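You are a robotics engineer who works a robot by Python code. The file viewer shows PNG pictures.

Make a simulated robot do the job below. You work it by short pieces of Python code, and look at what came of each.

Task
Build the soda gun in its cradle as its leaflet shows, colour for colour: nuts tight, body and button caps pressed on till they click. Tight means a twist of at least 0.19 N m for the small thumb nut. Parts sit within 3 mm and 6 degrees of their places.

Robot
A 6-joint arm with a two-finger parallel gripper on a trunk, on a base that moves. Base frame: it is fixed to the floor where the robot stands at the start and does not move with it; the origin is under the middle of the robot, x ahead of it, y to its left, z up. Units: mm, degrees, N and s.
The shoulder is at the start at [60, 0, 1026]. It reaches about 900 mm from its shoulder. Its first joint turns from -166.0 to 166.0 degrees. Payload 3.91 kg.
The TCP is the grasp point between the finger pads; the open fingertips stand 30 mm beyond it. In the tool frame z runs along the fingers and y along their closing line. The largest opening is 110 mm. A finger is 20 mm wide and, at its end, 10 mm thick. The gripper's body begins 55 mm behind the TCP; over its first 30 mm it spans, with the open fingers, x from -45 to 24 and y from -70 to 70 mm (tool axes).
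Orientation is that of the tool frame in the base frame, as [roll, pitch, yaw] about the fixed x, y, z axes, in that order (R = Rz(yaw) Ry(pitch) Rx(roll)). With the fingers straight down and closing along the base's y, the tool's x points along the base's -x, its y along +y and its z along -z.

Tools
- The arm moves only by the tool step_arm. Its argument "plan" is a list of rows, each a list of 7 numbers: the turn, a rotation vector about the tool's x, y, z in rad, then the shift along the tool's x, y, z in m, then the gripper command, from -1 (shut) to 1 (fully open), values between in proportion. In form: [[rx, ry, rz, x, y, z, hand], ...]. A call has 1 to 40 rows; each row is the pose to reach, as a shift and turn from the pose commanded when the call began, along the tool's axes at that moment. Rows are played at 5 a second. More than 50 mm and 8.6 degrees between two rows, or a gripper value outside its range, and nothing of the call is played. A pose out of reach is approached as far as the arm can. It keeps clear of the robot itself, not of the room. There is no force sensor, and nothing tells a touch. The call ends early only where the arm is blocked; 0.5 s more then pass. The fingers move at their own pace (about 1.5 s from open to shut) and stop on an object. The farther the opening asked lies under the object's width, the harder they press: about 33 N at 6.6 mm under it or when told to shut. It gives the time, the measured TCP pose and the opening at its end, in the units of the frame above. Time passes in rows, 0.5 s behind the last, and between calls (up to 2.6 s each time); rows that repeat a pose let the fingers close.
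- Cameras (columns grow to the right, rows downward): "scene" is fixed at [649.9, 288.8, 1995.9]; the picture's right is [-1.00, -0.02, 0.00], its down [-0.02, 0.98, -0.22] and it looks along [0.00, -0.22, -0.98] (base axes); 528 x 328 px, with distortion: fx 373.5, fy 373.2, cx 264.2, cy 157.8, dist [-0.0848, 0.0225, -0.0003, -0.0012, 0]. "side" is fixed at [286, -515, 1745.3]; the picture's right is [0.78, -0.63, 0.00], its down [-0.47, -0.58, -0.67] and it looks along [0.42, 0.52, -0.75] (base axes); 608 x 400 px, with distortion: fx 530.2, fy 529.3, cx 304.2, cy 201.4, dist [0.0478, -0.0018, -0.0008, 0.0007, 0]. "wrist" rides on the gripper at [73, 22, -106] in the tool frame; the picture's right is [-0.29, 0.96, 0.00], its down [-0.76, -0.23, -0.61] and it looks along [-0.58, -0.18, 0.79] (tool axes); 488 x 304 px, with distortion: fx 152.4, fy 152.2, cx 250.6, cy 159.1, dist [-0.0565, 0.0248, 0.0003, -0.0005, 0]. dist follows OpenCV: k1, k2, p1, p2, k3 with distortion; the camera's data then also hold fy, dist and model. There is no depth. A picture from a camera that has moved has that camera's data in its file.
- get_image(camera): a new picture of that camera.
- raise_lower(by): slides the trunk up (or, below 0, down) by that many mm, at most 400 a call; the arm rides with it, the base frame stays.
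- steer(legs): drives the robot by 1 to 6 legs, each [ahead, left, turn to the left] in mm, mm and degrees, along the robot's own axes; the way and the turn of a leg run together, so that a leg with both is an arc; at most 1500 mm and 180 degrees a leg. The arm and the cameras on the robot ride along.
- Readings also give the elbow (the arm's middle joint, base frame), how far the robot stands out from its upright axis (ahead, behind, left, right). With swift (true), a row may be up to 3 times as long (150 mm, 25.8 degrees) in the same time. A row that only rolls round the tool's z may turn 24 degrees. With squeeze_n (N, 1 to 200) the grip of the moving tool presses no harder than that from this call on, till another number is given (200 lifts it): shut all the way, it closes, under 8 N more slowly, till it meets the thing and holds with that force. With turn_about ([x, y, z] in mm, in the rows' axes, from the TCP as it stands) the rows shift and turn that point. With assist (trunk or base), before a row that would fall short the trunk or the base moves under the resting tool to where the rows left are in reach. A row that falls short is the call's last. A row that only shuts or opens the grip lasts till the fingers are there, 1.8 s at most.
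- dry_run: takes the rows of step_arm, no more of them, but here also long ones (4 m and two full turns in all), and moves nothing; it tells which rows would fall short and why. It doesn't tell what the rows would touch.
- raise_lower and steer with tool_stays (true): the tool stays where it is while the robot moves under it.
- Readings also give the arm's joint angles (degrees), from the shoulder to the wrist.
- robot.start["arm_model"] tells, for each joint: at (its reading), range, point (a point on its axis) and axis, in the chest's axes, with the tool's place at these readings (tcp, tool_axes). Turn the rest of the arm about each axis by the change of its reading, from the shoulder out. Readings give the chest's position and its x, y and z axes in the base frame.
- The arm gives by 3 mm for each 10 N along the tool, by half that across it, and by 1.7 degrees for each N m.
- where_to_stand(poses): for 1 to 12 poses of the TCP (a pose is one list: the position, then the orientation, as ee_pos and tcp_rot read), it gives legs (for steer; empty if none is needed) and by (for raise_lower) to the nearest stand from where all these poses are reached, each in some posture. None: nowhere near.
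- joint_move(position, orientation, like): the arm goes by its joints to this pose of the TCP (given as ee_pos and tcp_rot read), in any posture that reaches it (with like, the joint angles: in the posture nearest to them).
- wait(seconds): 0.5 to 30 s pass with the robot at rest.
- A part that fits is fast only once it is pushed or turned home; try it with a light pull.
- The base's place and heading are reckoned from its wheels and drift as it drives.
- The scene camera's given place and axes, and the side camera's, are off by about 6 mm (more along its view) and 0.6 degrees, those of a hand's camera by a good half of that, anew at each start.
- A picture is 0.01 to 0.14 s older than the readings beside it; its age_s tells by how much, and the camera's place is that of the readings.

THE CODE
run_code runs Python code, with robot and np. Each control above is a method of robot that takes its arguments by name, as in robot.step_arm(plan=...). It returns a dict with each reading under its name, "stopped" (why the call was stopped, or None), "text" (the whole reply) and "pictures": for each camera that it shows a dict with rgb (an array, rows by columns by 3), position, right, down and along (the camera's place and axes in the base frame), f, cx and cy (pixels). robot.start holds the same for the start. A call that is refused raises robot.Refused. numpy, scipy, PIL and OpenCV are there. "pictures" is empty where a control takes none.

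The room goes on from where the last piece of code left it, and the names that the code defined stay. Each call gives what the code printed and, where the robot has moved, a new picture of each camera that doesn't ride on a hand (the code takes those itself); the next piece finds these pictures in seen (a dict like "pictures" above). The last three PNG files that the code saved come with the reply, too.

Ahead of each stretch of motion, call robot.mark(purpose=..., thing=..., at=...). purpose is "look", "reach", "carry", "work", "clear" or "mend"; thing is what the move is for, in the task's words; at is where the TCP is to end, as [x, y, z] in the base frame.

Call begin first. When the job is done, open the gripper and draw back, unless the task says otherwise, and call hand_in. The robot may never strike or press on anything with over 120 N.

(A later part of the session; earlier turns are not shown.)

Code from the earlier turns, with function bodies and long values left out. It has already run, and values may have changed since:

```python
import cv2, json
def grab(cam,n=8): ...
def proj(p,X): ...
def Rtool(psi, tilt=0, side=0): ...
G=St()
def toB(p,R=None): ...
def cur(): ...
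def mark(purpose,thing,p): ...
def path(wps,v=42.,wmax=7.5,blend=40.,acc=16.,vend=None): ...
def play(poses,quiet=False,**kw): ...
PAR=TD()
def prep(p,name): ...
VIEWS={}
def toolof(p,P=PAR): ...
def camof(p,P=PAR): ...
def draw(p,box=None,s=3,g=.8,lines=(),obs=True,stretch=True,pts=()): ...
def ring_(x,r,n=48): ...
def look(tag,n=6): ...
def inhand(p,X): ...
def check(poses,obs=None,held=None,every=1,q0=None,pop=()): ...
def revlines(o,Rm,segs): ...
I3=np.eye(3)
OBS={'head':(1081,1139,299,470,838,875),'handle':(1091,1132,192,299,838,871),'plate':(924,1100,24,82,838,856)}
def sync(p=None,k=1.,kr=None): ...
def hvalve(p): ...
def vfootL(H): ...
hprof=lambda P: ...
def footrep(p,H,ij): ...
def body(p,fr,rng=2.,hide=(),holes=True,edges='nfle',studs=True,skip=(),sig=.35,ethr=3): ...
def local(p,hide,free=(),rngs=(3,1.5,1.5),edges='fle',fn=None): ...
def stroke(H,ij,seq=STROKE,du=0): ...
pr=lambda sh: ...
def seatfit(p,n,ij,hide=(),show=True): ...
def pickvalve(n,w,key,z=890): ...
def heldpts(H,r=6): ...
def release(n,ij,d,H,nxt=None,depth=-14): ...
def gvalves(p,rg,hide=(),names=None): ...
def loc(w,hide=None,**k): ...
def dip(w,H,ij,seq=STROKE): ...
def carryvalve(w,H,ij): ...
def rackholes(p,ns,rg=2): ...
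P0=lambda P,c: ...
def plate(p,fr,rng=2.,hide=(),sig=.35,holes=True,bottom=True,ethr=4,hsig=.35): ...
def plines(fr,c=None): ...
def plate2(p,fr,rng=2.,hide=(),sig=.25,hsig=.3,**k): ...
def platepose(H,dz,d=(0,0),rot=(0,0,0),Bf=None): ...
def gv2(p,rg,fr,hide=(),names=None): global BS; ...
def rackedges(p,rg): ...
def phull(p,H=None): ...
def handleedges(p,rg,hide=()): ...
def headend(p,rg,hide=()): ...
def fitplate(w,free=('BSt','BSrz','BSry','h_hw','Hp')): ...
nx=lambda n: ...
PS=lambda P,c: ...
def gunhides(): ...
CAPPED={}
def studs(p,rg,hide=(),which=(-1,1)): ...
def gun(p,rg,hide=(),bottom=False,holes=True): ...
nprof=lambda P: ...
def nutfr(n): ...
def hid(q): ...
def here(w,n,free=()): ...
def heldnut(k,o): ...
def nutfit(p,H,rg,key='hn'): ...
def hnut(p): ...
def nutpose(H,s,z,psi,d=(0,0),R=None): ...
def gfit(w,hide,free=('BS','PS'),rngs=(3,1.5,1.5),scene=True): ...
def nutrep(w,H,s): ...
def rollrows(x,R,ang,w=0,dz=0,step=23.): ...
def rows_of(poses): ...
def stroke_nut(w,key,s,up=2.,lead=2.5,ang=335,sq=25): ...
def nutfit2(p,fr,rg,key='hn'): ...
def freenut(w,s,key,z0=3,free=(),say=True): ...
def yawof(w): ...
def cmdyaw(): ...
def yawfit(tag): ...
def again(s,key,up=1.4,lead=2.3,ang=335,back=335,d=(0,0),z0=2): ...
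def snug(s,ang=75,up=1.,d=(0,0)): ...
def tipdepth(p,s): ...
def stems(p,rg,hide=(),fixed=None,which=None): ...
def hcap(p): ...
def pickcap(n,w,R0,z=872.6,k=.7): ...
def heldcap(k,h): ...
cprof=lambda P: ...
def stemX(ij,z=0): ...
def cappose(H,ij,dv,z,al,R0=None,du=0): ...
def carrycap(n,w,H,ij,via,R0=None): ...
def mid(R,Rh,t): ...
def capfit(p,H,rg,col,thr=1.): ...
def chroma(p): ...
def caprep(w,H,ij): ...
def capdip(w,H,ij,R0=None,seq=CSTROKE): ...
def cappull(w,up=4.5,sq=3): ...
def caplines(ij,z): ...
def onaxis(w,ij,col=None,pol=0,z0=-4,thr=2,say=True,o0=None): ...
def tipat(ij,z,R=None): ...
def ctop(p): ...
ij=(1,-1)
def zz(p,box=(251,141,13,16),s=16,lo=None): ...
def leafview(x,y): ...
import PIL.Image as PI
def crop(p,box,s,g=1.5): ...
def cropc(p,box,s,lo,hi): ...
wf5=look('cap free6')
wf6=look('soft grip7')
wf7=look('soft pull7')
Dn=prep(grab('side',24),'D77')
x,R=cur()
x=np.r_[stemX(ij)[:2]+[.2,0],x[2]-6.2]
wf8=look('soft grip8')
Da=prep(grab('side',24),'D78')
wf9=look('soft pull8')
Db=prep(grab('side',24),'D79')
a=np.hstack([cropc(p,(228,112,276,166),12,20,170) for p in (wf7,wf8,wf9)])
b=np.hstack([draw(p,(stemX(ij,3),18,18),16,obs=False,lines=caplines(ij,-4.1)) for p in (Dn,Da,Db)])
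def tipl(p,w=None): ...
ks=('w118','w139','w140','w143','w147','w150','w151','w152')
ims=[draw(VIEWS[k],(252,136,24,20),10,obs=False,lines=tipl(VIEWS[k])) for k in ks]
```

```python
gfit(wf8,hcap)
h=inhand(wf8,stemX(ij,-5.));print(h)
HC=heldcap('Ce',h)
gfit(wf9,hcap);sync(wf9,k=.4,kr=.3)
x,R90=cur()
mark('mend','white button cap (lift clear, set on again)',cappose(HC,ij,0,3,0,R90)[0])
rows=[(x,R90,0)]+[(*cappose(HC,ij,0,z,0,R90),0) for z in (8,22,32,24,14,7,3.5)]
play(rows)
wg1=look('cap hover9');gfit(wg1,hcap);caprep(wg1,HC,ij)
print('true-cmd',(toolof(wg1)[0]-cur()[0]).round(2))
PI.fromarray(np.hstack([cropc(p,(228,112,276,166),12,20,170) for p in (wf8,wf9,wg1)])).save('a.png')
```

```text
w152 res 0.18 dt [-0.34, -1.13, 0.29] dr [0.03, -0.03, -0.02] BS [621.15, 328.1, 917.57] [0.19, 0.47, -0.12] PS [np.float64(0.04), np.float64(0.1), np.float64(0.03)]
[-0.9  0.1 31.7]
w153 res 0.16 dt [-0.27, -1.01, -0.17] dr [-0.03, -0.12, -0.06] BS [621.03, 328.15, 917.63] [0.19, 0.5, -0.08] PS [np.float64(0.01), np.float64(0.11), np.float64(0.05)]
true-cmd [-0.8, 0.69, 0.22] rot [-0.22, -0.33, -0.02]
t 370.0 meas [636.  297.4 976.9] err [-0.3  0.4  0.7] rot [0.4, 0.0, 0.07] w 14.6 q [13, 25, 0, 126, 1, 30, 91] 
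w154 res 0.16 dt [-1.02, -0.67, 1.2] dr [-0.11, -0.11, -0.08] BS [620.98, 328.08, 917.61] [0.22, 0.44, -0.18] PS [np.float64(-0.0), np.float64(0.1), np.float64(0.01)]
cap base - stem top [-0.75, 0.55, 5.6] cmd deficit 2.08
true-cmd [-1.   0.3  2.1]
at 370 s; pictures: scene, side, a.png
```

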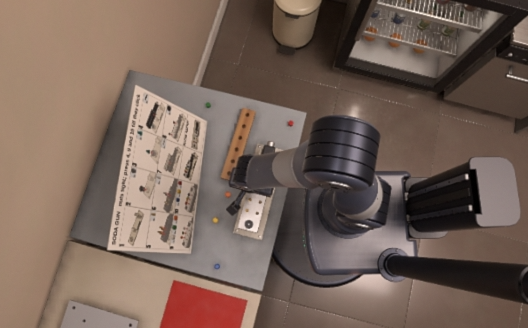

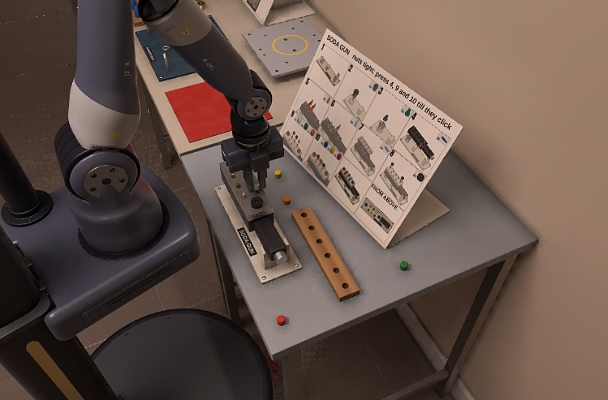

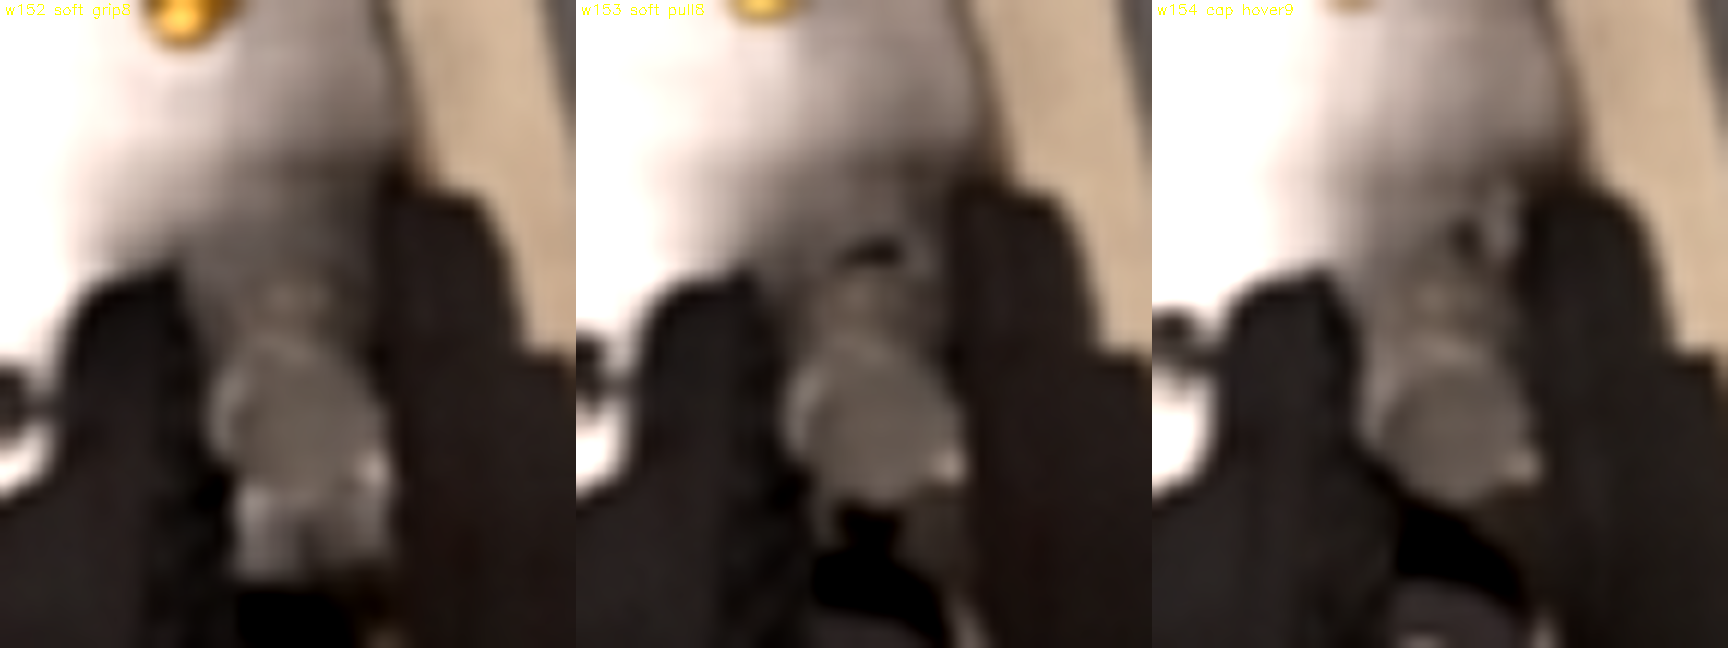

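```python
Dc=prep(grab('side',32),'D80')
def hole(ij): return [ring_(stemX(ij,-7.5),3.74),ring_(stemX(ij,0),2.5)]
o,Rm=HC(PAR,camof(wg1));cl=revlines(o,I3,cprof(PAR))[::3]
a=np.hstack([draw(p,(stemX(ij,3),18,18),16,obs=False) for p in (Da,Db,Dc)])
b=np.hstack([draw(Dc,(stemX(ij,3),18,18),16,obs=False,lines=hole(ij)+hole((-1,-1))+cl),draw(wg1,(stemX(ij,3),18,18),16,obs=False),draw(wg1,(stemX(ij,3),18,18),16,obs=False,lines=hole(ij)+cl)])
PI.fromarray(np.vstack([a,b])).save('a.png')
```

```text
at 370 s; pictures: a.png
```

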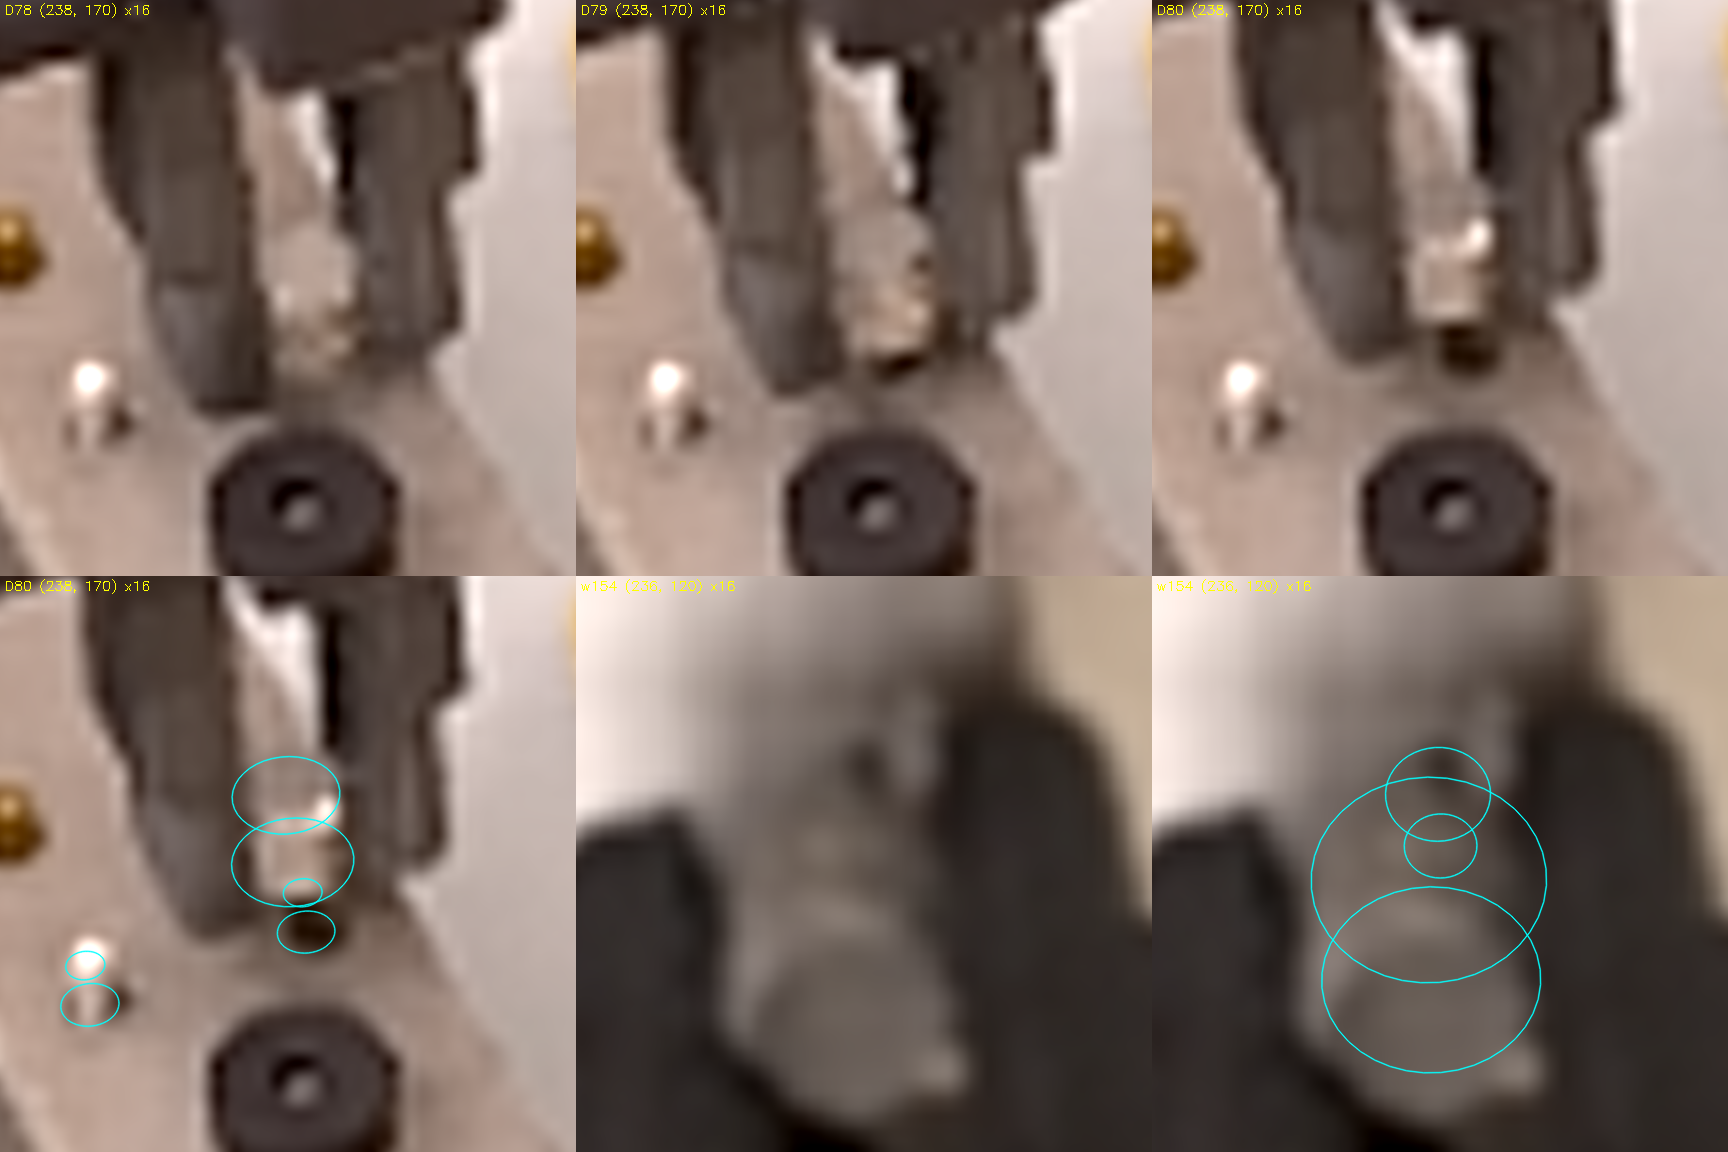

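```python
sync(wg1,k=[.5,.4,.5],kr=.3)
mark('work','white button cap',cappose(HC,ij,0,-5,0,R90)[0])
play([(*cappose(HC,ij,dv,z,0,R90,du=du),0) for z,dv,du in ((2,1.1,-.4),(0,1.1,-.4),(-2,1.,-.4),(-4,.5,-.2),(-6,0,0),(-8,0,0))])
wg2=look('cap in9');gfit(wg2,hcap);caprep(wg2,HC,ij);Dd=prep(grab('side',24),'D81')
print('true-cmd',(toolof(wg2)[0]-cur()[0]).round(2),(toolof(wg2)[0]-stemX(ij)).round(2))
a=np.hstack([cropc(p,(228,112,276,166),12,20,170) for p in (wf8,wg1,wg2)])
b=np.hstack([draw(p,(stemX(ij,3),18,18),16,obs=False,lines=caplines(ij,-4.1)) for p in (Dn,Da,Dd)])
PI.fromarray(np.vstack([a,b])).save('a.png')
```

```text
true-cmd [-0.97, 0.32, 2.08] rot [0.25, -0.1, -0.05]
t 371.5 meas [636.8 297.  965.2] err [0.7 0.  0.6] rot [0.4, 0.1, -0.03] w 14.6 q [14, 27, 0, 126, 1, 27, 91] 
w155 res 0.20 dt [-0.56, -0.97, 1.23] dr [-0.01, -0.05, 0.0] BS [621.28, 328.16, 917.64] [0.23, 0.51, -0.16] PS [np.float64(0.07), np.float64(0.12), np.float64(0.02)]
cap base - stem top [0.15, -0.41, -5.94] cmd deficit 2.06
true-cmd [ 0.6 -0.5  2.1] [ 0.2  0.3 25.8]
at 371 s; pictures: scene, side, a.png
```

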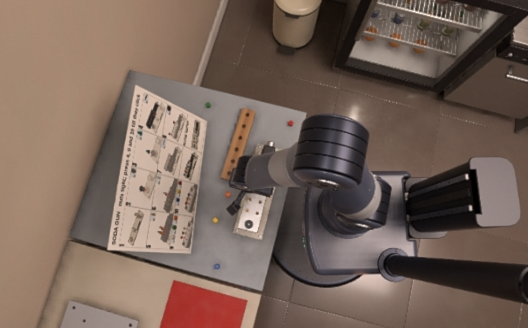

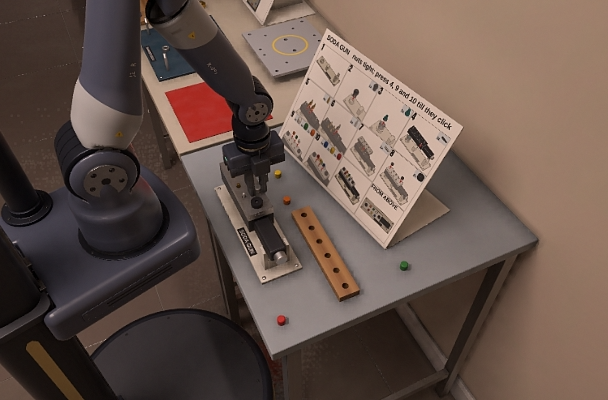

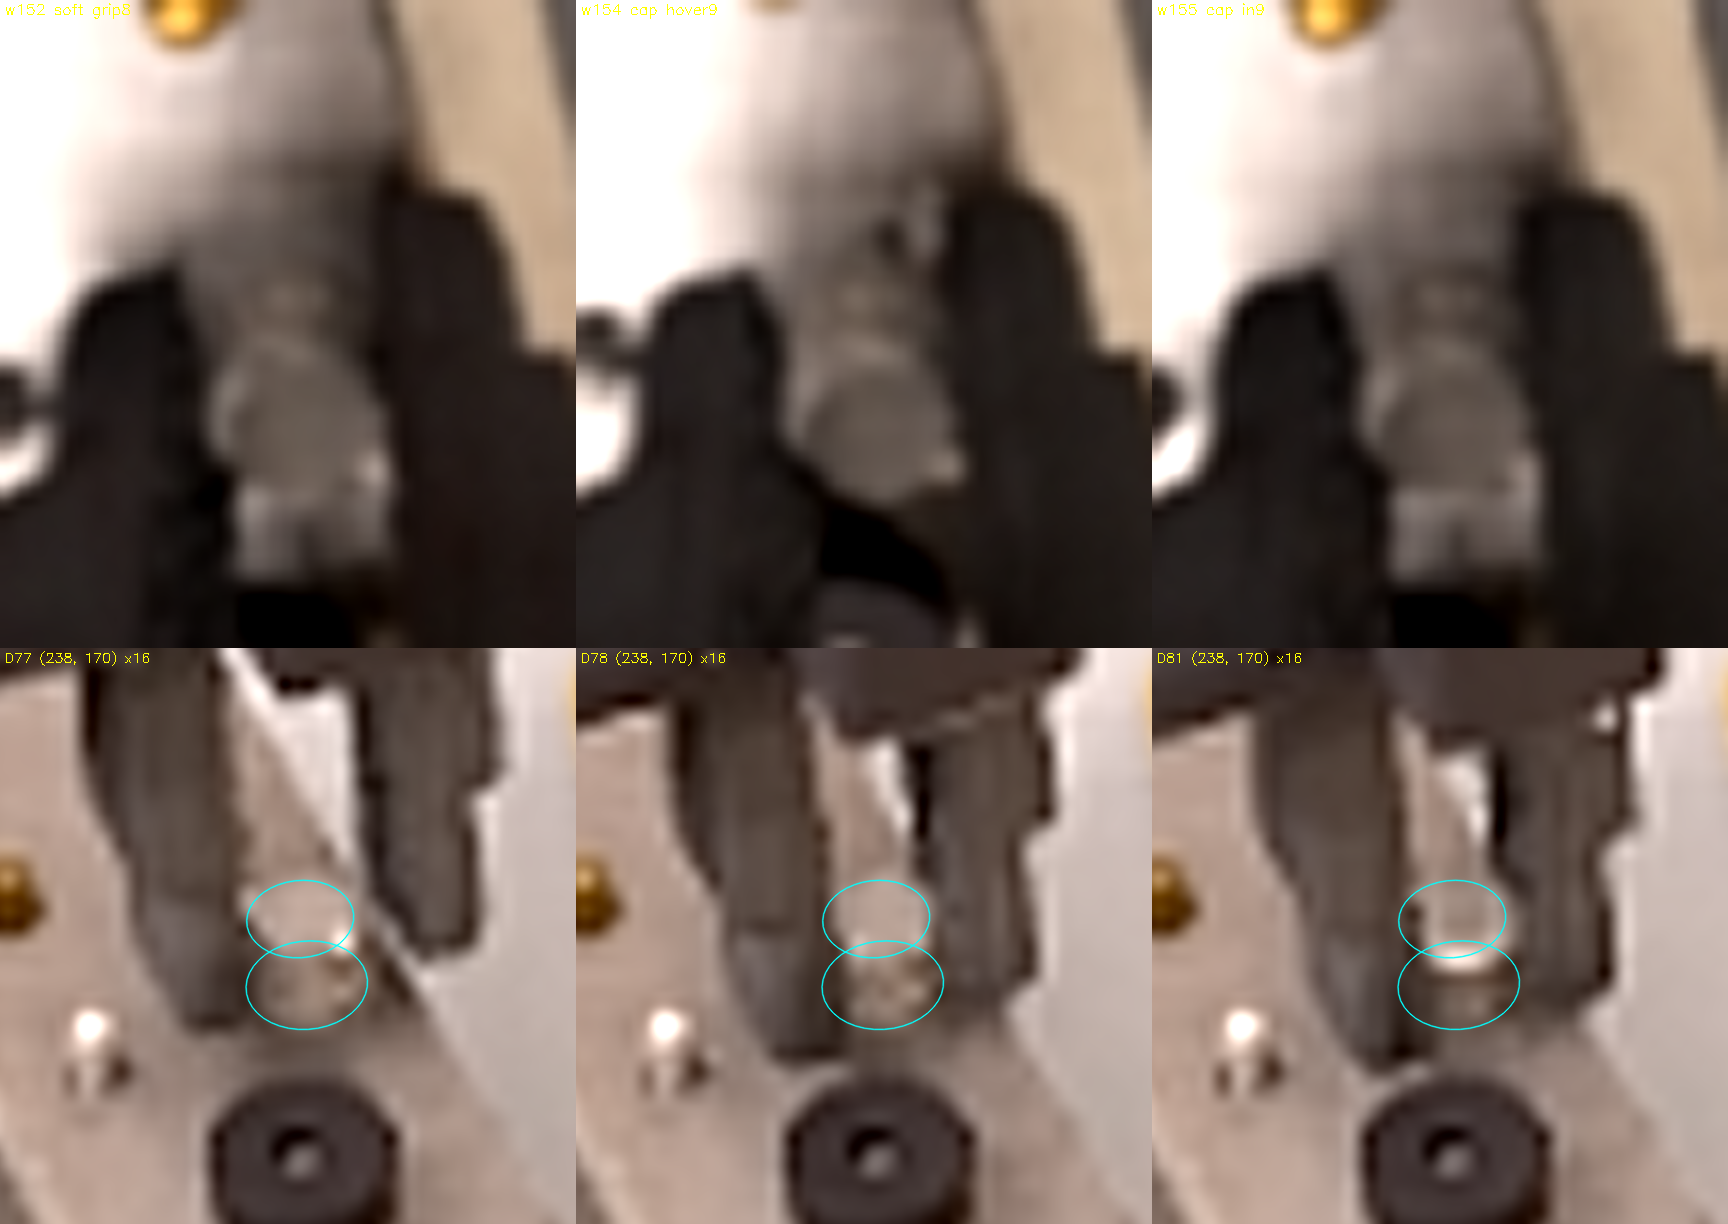

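```python
play([(*cappose(HC,ij,.2,z,0,R90,du=-.2),0) for z in (-9.5,-11,-12,-12.3,-12.3,-12.3)])
wg3=look('cap press9');gfit(wg3,hcap);caprep(wg3,HC,ij)
x,R=cur();dz=toolof(wg3)[0][2]-x[2];print((toolof(wg3)[0]-stemX(ij)).round(2))
play([(x+[0,0,dz*.45],R,0),(x+[0,0,dz-1.2],R,0),(x+[0,0,dz-1.2],R,21),(x+[0,0,dz+.8],R,21)])
wg4=look('cap free9');gfit(wg4,hcap);De=prep(grab('side',24),'D82');print((toolof(wg4)[0]-stemX(ij)).round(2))
x,R=cur()
mark('work','white button cap (light pull)',x+[0,0,6])
play([(x,R,0),(x,R,0)],squeeze_n=1.5)
wg5=look('soft grip9');gfit(wg5,hcap);Df=prep(grab('side',24),'D83');print((toolof(wg5)[0]-stemX(ij)).round(2))
a=np.hstack([cropc(p,(228,112,276,166),12,20,170) for p in (wg3,wg4,wg5)])
b=np.hstack([draw(p,(stemX(ij,3),18,18),16,obs=False,lines=caplines(ij,-4.1)) for p in (Dd,De,Df)])
PI.fromarray(np.vstack([a,b])).save('a.png')
```

```text
t 372.7 meas [636.9 297.1 965.1] err [ 0.8 -0.1  4.8] rot [0.3, 0.0, 0.07] w 14.6 q [13, 27, 0, 125, 0, 27, 91] 
w156 res 0.18 dt [-0.65, -0.74, 0.29] dr [-0.01, -0.06, -0.03] BS [621.33, 328.02, 917.65] [0.23, 0.52, -0.07] PS [np.float64(0.08), np.float64(0.08), np.float64(0.06)]
cap base - stem top [0.38, 0.26, -6.7] cmd deficit 5.62
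[ 0.3  1.1 25. ]
t 374.0 meas [637.2 297.4 965.1] err [ 1.   0.1 -1.6] rot [0.4, 0.1, 0.07] w 20.8 q [14, 27, 0, 125, 1, 28, 91] 
w157 res 0.18 dt [-0.18, -0.95, 0.43] dr [0.02, -0.07, -0.05] BS [621.25, 328.03, 917.67] [0.18, 0.53, -0.02] PS [np.float64(0.07), np.float64(0.08), np.float64(0.07)]
[ 1.3  0.4 25. ]
t 375.2 meas [637.1 296.9 964.8] err [ 1.  -0.4 -1.9] rot [0.4, 0.1, 0.07] w 16.0 q [14, 27, 0, 125, 1, 28, 91] 
w158 res 0.19 dt [-0.28, -0.97, 0.91] dr [-0.0, -0.05, -0.07] BS [621.21, 328.01, 917.59] [0.2, 0.51, -0.05] PS [np.float64(0.06), np.float64(0.08), np.float64(0.06)]
[ 1.2 -0.1 25.2]
at 375 s; pictures: scene, side, a.png
```

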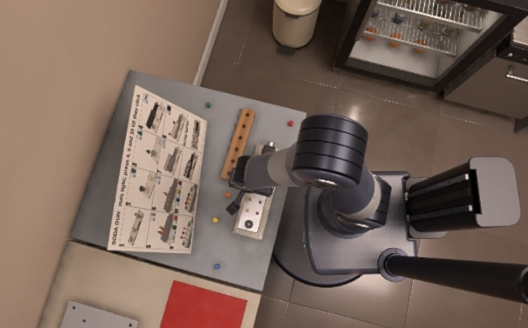

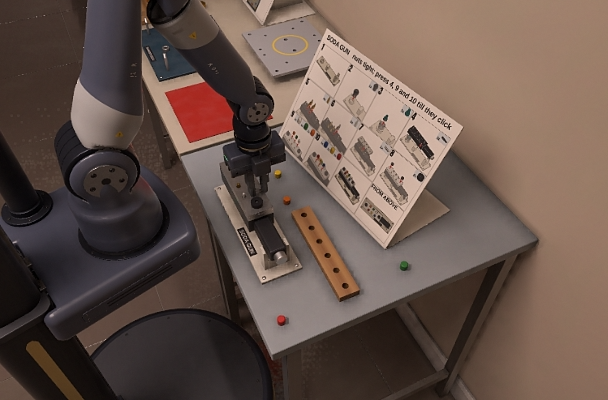

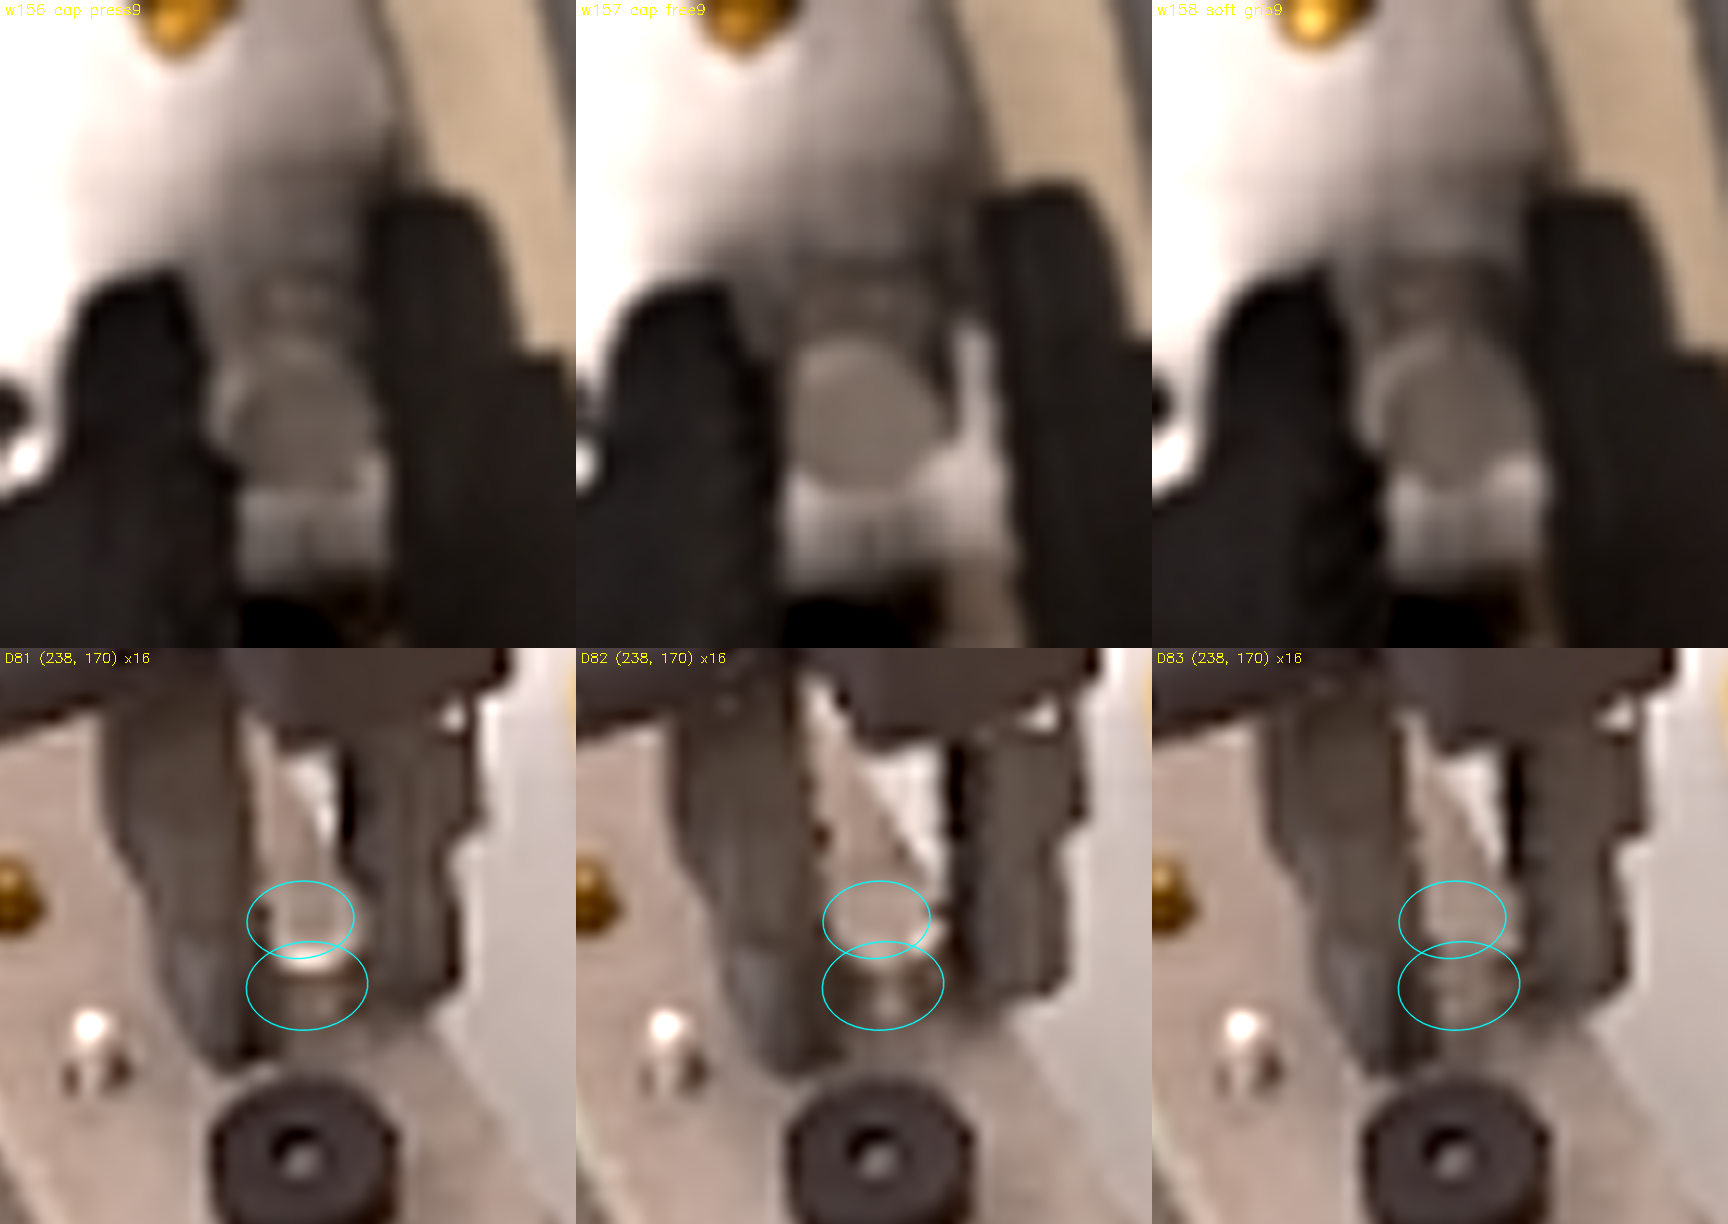

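```python
import io,contextlib
def rectv(p,z=8.4,half=16,s=12,lo=20,hi=170,refit=True,ij_=None):
    k=ij if ij_ is None else ij_
    if refit and 'tm' in p:
        with contextlib.redirect_stdout(io.StringIO()): gfit(p,hcap)
    X0=stemX(k,z);g=(np.arange(2*half*s)+.5)/s-half
    X=X0+np.stack([g[None,:]+0*g[:,None],-g[:,None]+0*g[None,:],0*g[:,None]*g[None,:]],-1)
    uv=proj(camof(p),X.reshape(-1,3)).reshape(len(g),len(g),2).astype(np.float32)
    im=cv2.remap(p['f64'].astype(np.float32),uv[...,0],uv[...,1],cv2.INTER_CUBIC)
    im=np.ascontiguousarray(np.clip((im-lo)/(hi-lo)*255,0,255).astype(np.uint8))
    for r in(6,8): cv2.circle(im,(half*s,half*s),r*s,(0,255,255),1,cv2.LINE_AA)
    cv2.putText(im,p['name']+' '+str(p.get('tag','')),(4,14),0,.5,(255,255,0),1);return im
ks=['w148','w149','w150','w151','w152','w155','w156','w157','w158','w140']
ims=[rectv(VIEWS[k]) for k in ks]
with contextlib.redirect_stdout(io.StringIO()): gfit(wg5,hcap)
ds=[rectv(VIEWS[k],lo=30,hi=220) for k in('D77','D78','D81','D82','D83')]
PI.fromarray(np.vstack([np.hstack(ims[:5]),np.hstack(ims[5:]),np.hstack(ds)])).save('a.png')
```

```text
at 375 s; pictures: a.png
```

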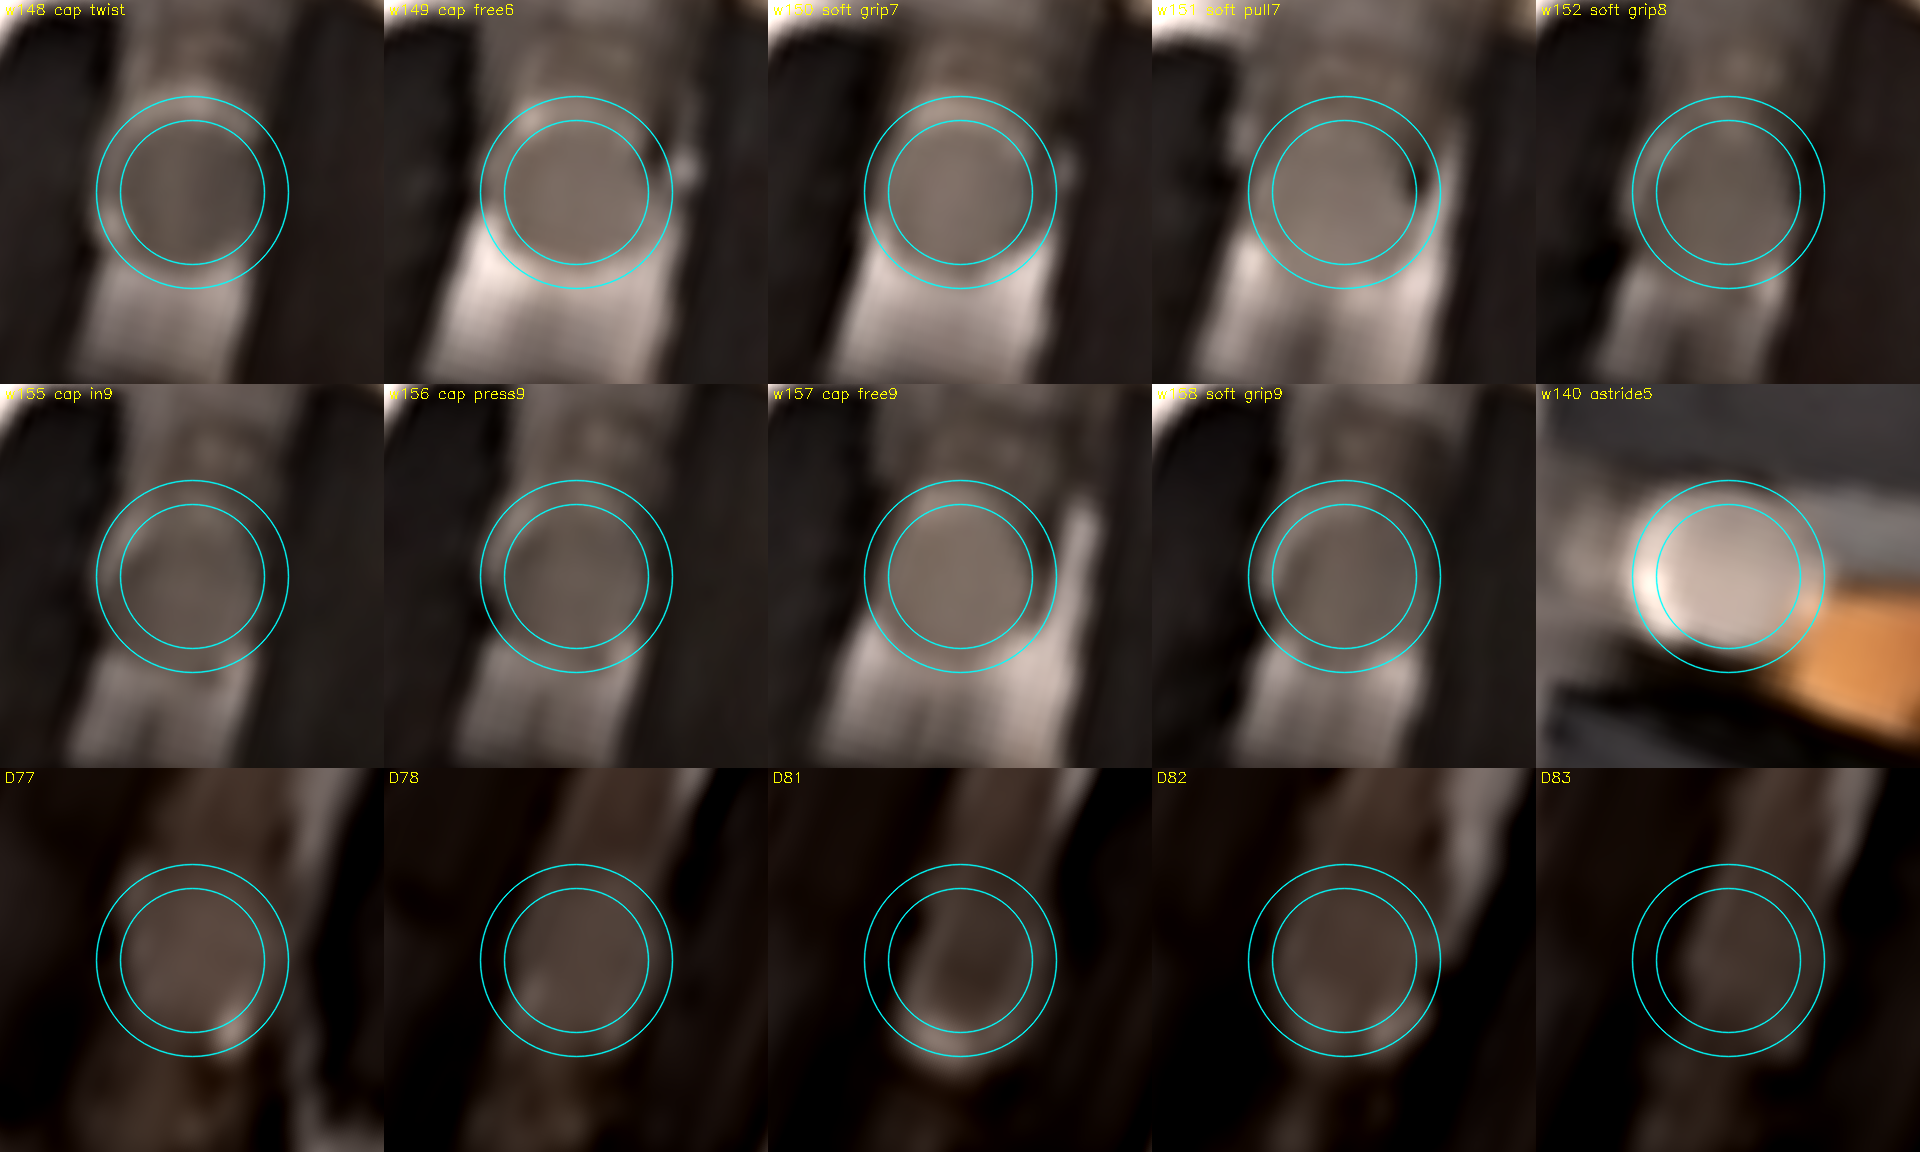

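```python
x,R=cur()
play([(x+[-.3,0,z],R,0) for z in (1.2,2.4,3.6,5)])
wg6=look('soft pull9');gfit(wg6,hcap);Dg=prep(grab('side',24),'D84');print((toolof(wg6)[0]-stemX(ij)).round(2))
a=np.hstack([rectv(p,s=18) for p in (wg4,wg5,wg6)])
b=np.hstack([draw(p,(stemX(ij,3),18,18),16,obs=False,lines=caplines(ij,-4.1)) for p in (De,Df,Dg)])
c=np.hstack([cropc(p,(228,112,276,166),12,20,170) for p in (wg4,wg5,wg6)])
PI.fromarray(np.vstack([a,b,c])).save('a.png')
```

```text
t 376.4 meas [636.9 296.7 969.2] err [ 1.1 -0.6 -2.5] rot [0.3, 0.1, 0.07] w 15.5 q [14, 26, 0, 126, 0, 28, 91] 
w159 res 0.17 dt [-0.22, -1.14, 0.01] dr [-0.03, -0.08, -0.03] BS [620.82, 328.14, 917.62] [0.2, 0.44, -0.13] PS [np.float64(-0.04), np.float64(0.11), np.float64(0.03)]
[ 0.4  0.5 29.1]
at 376 s; pictures: scene, side, a.png
```

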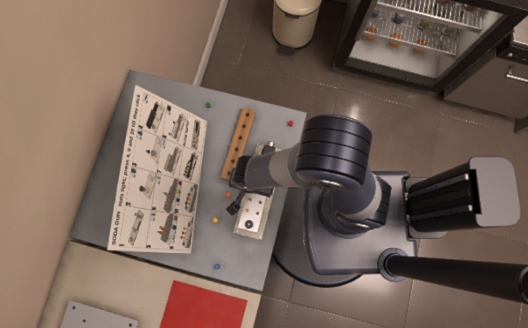

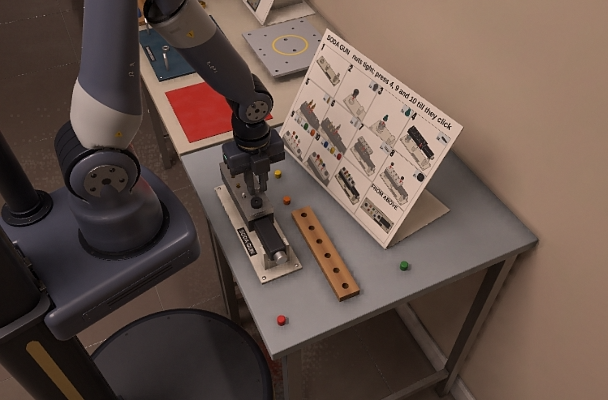

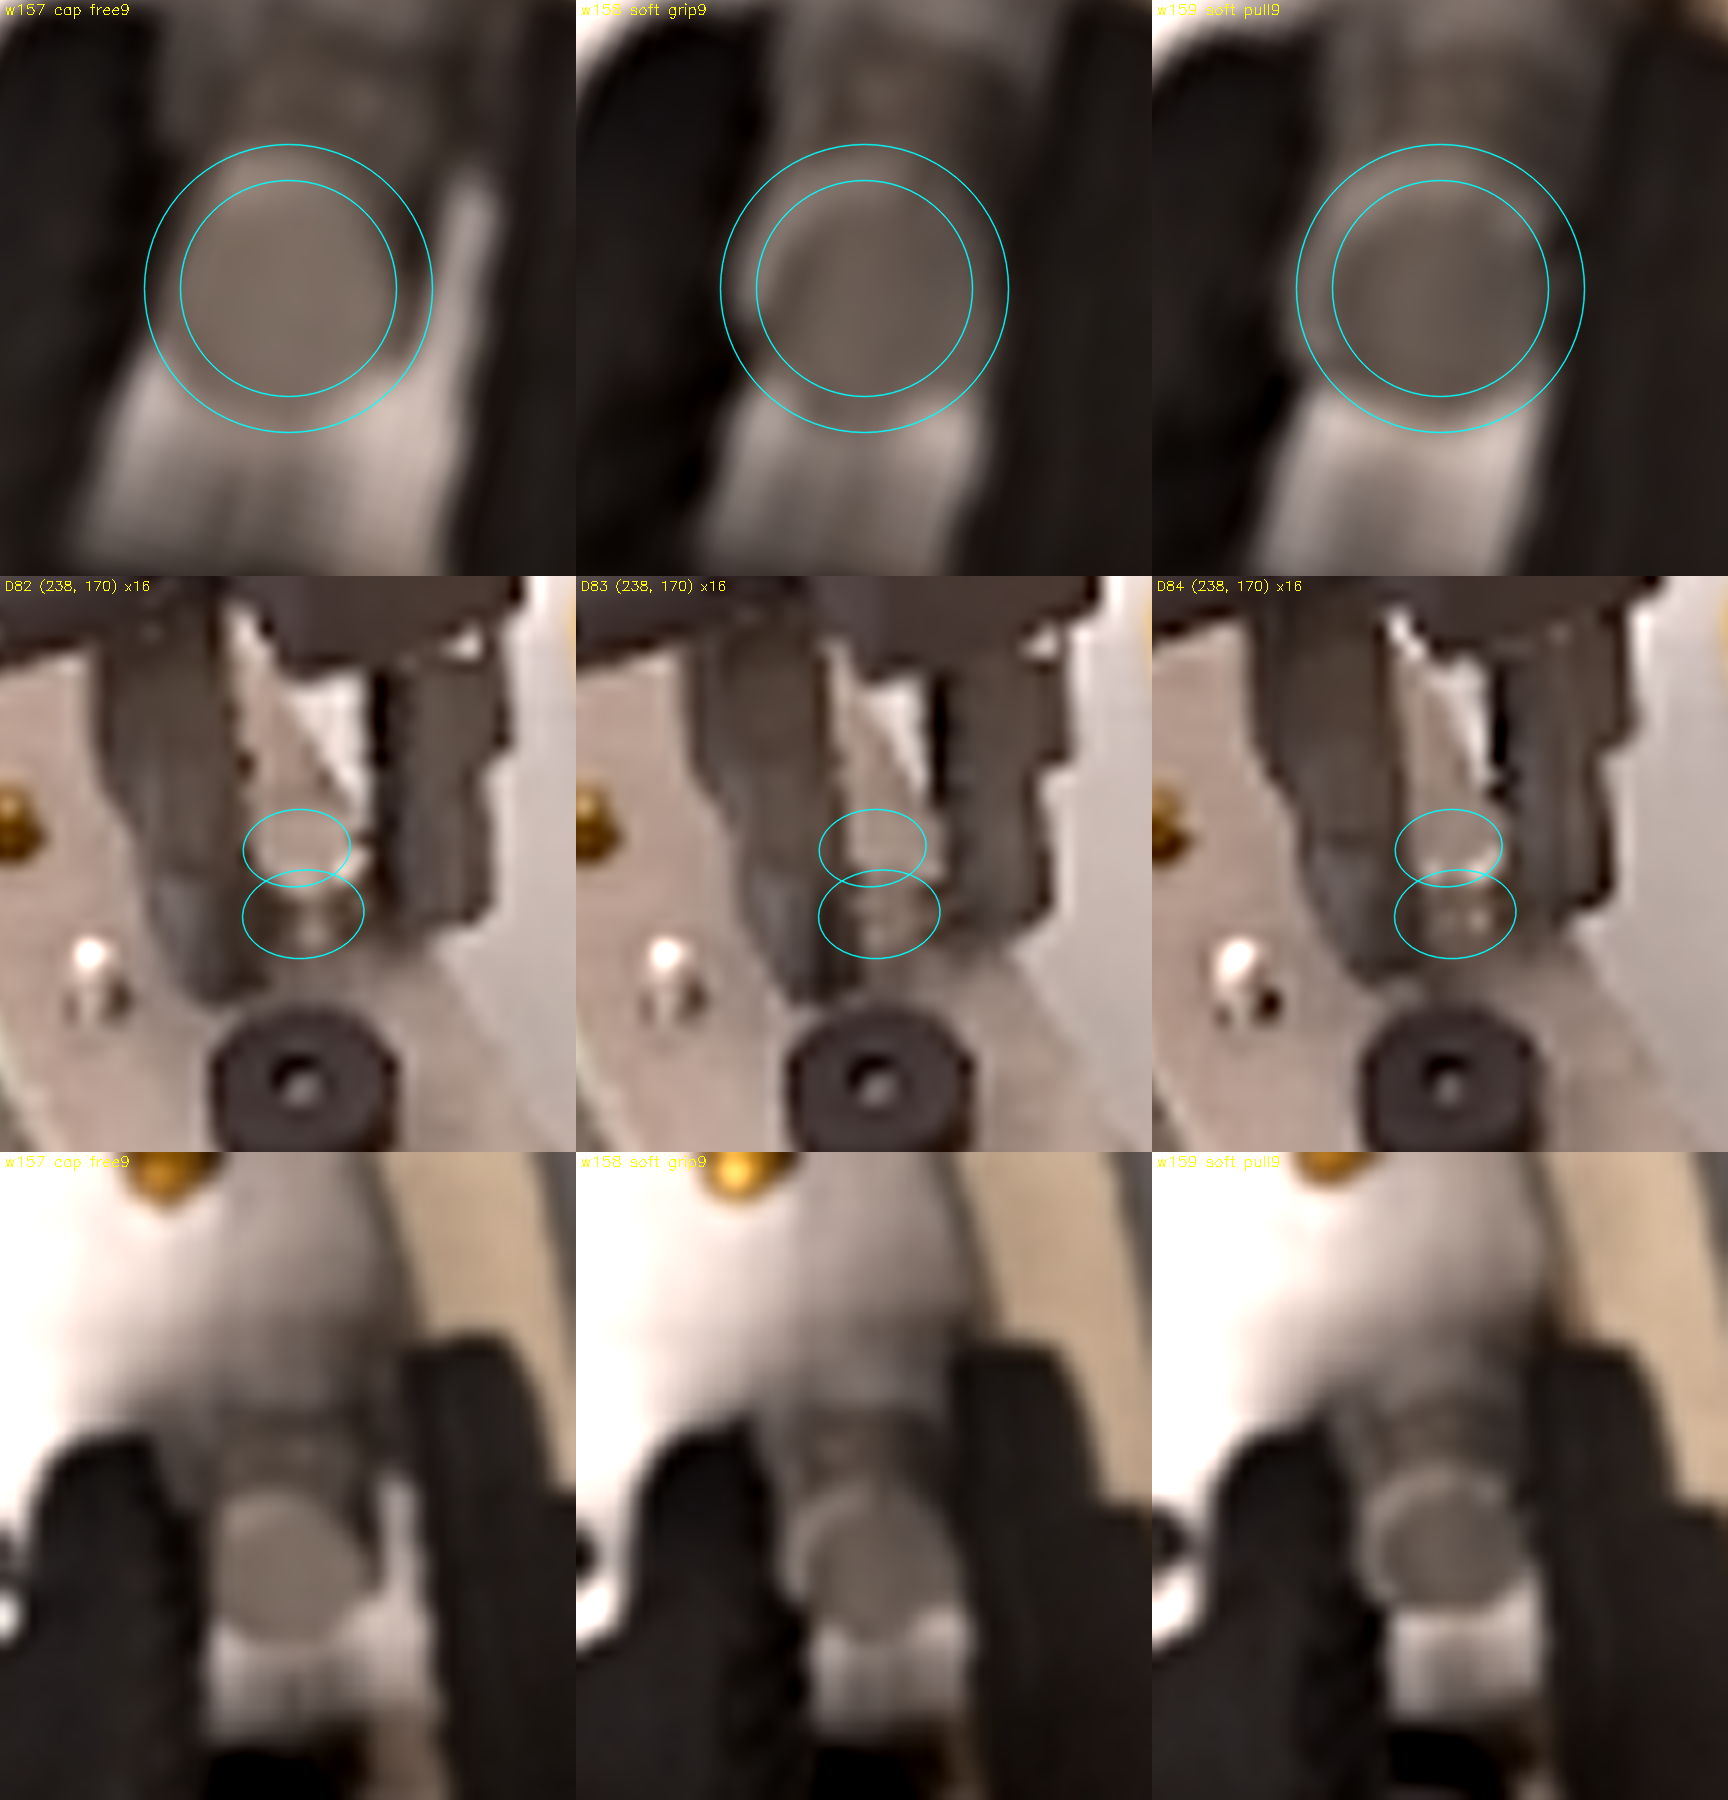

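```python
x,R=cur();g=nx('green')
def togreen(psi):
    Rg=Rtool(psi);hv=np.r_[g,900]
    ps=[(x,R,21),(x+[0,0,4],R,21)]
    G0=(G.p.copy(),G.R.copy(),G.w);G.p,G.R=toB(x+[0,0,4],R);G.w=21
    ps+=path([(x+[0,0,42],R,22),([700,170,1012],Rtool(90+(psi-90)*.5),26),([815,52,975],Rtool(90+(psi-90)*.93),28),(hv+[0,0,25],Rg,28),(hv,Rg,28)],wmax=8.3,vend=10,acc=18)
    G.p,G.R,G.w=G0
    return ps
for psi in (210,225,240,255,270):
    print(psi);ps=togreen(psi);check(ps[2:]+[(np.r_[g,872.6],Rtool(psi),23)],pop=('Tfing','greenfing','v2fing'))
```

```text
210
21 rows; max dq 11 qmin [13.0, 19.0, 0.0, 69.0, 0.0, 32.0, -56.0] qmax [42.0, 64.0, 0.0, 125.0, 0.0, 52.0, 92.0] end [41.0, 64.0, 0.0, 69.0, 0.0, 47.0, -56.0]
   v5fing:15@0 s2fing:17@0 headfing:22@0 Lfing:22@20 v6fing:24@0 v4fing:24@0 Lblock:26@20
225
23 rows; max dq 11 qmin [13.0, 18.0, 0.0, 69.0, 0.0, 32.0, -71.0] qmax [42.0, 64.0, 0.0, 125.0, 0.0, 52.0, 92.0] end [41.0, 64.0, 0.0, 69.0, 0.0, 47.0, -71.0]
   v5fing:15@0 s2fing:17@0 headfing:22@0 v6fing:24@0 v4fing:24@0 Lfing:27@22 Lblock:27@22
240
24 rows; max dq 11 qmin [13.0, 18.0, 0.0, 69.0, 0.0, 32.0, -86.0] qmax [42.0, 64.0, 0.0, 125.0, 0.0, 52.0, 92.0] end [41.0, 64.0, 0.0, 69.0, 0.0, 47.0, -86.0]
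   v5fing:15@0 s2fing:17@0 headfing:22@0 v6fing:24@0 v4fing:24@0 Lblock:28@23 Lfing:31@23
255
26 rows; max dq 11 qmin [13.0, 18.0, 0.0, 69.0, 0.0, 32.0, -101.0] qmax [42.0, 64.0, 0.0, 125.0, 0.0, 52.0, 92.0] end [41.0, 64.0, 0.0, 69.0, 0.0, 47.0, -101.0]
   v5fing:15@0 s2fing:17@0 headfing:22@0 v6fing:24@0 v4fing:24@0 Lblock:25@25 Lfing:36@25
270
28 rows; max dq 10 qmin [13.0, 18.0, 0.0, 69.0, 0.0, 32.0, -116.0] qmax [43.0, 64.0, 0.0, 125.0, 0.0, 52.0, 92.0] end [41.0, 64.0, 0.0, 69.0, 0.0, 47.0, -116.0]
   v5fing:15@0 s2fing:17@0 headfing:22@0 v6fing:24@0 v4fing:24@0 Lblock:28@27 Lpalm:35@27
at 376 s; pictures: none, as the robot has not moved
```

```python
ps=togreen(210)
mark('clear','white button cap',x+[0,0,42])
play(ps[:2],squeeze_n=200,quiet=True)
mark('reach','green button cap',np.r_[g,872.6])
play(ps[2:])
CAPPED[(1,-1)]='white';X=stemX((1,-1));OBS['white']=(X[0]-9,X[0]+9,X[1]-9,X[1]+9,934,951)
wh1=look('green hover');gfit(wh1,lambda w:[],free=());q=here(wh1,'green')
Dh=prep(grab('side',32),'D85')
print('true-cmd',(toolof(wh1)[0]-cur()[0]).round(2))
a=np.hstack([draw(p,(stemX((1,-1),3),18,18),16,obs=False,lines=caplines((1,-1),-4.1)) for p in (De,Dh)]+[draw(q,(np.r_[nx('green'),846],18,18),16)])
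PI.fromarray(a).save('a.png');PI.fromarray(crop(wh1,(0,0,488,304),3,1.1)).save('b.png')
```

```text
t 382.1 meas [856.7  53.3 897.2] err [ 1.4 -0.8 -2.8] rot [0.21, 0.24, -0.24] w 27.8 q [41, 62, 0, 69, 0, 49, -56] 
w160 res 0.31 dt [-0.0, -2.12, 0.46] dr [-0.02, -0.03, -0.12] BS [620.81, 328.15, 917.62] [0.2, 0.44, -0.14] PS [np.float64(-0.05), np.float64(0.11), np.float64(0.03)]
green [857.33, 53.62] shift [2.05, -0.49]
true-cmd [ 1.8 -2.9 -1.8]
at 382 s; pictures: scene, side, a.png, b.png
```

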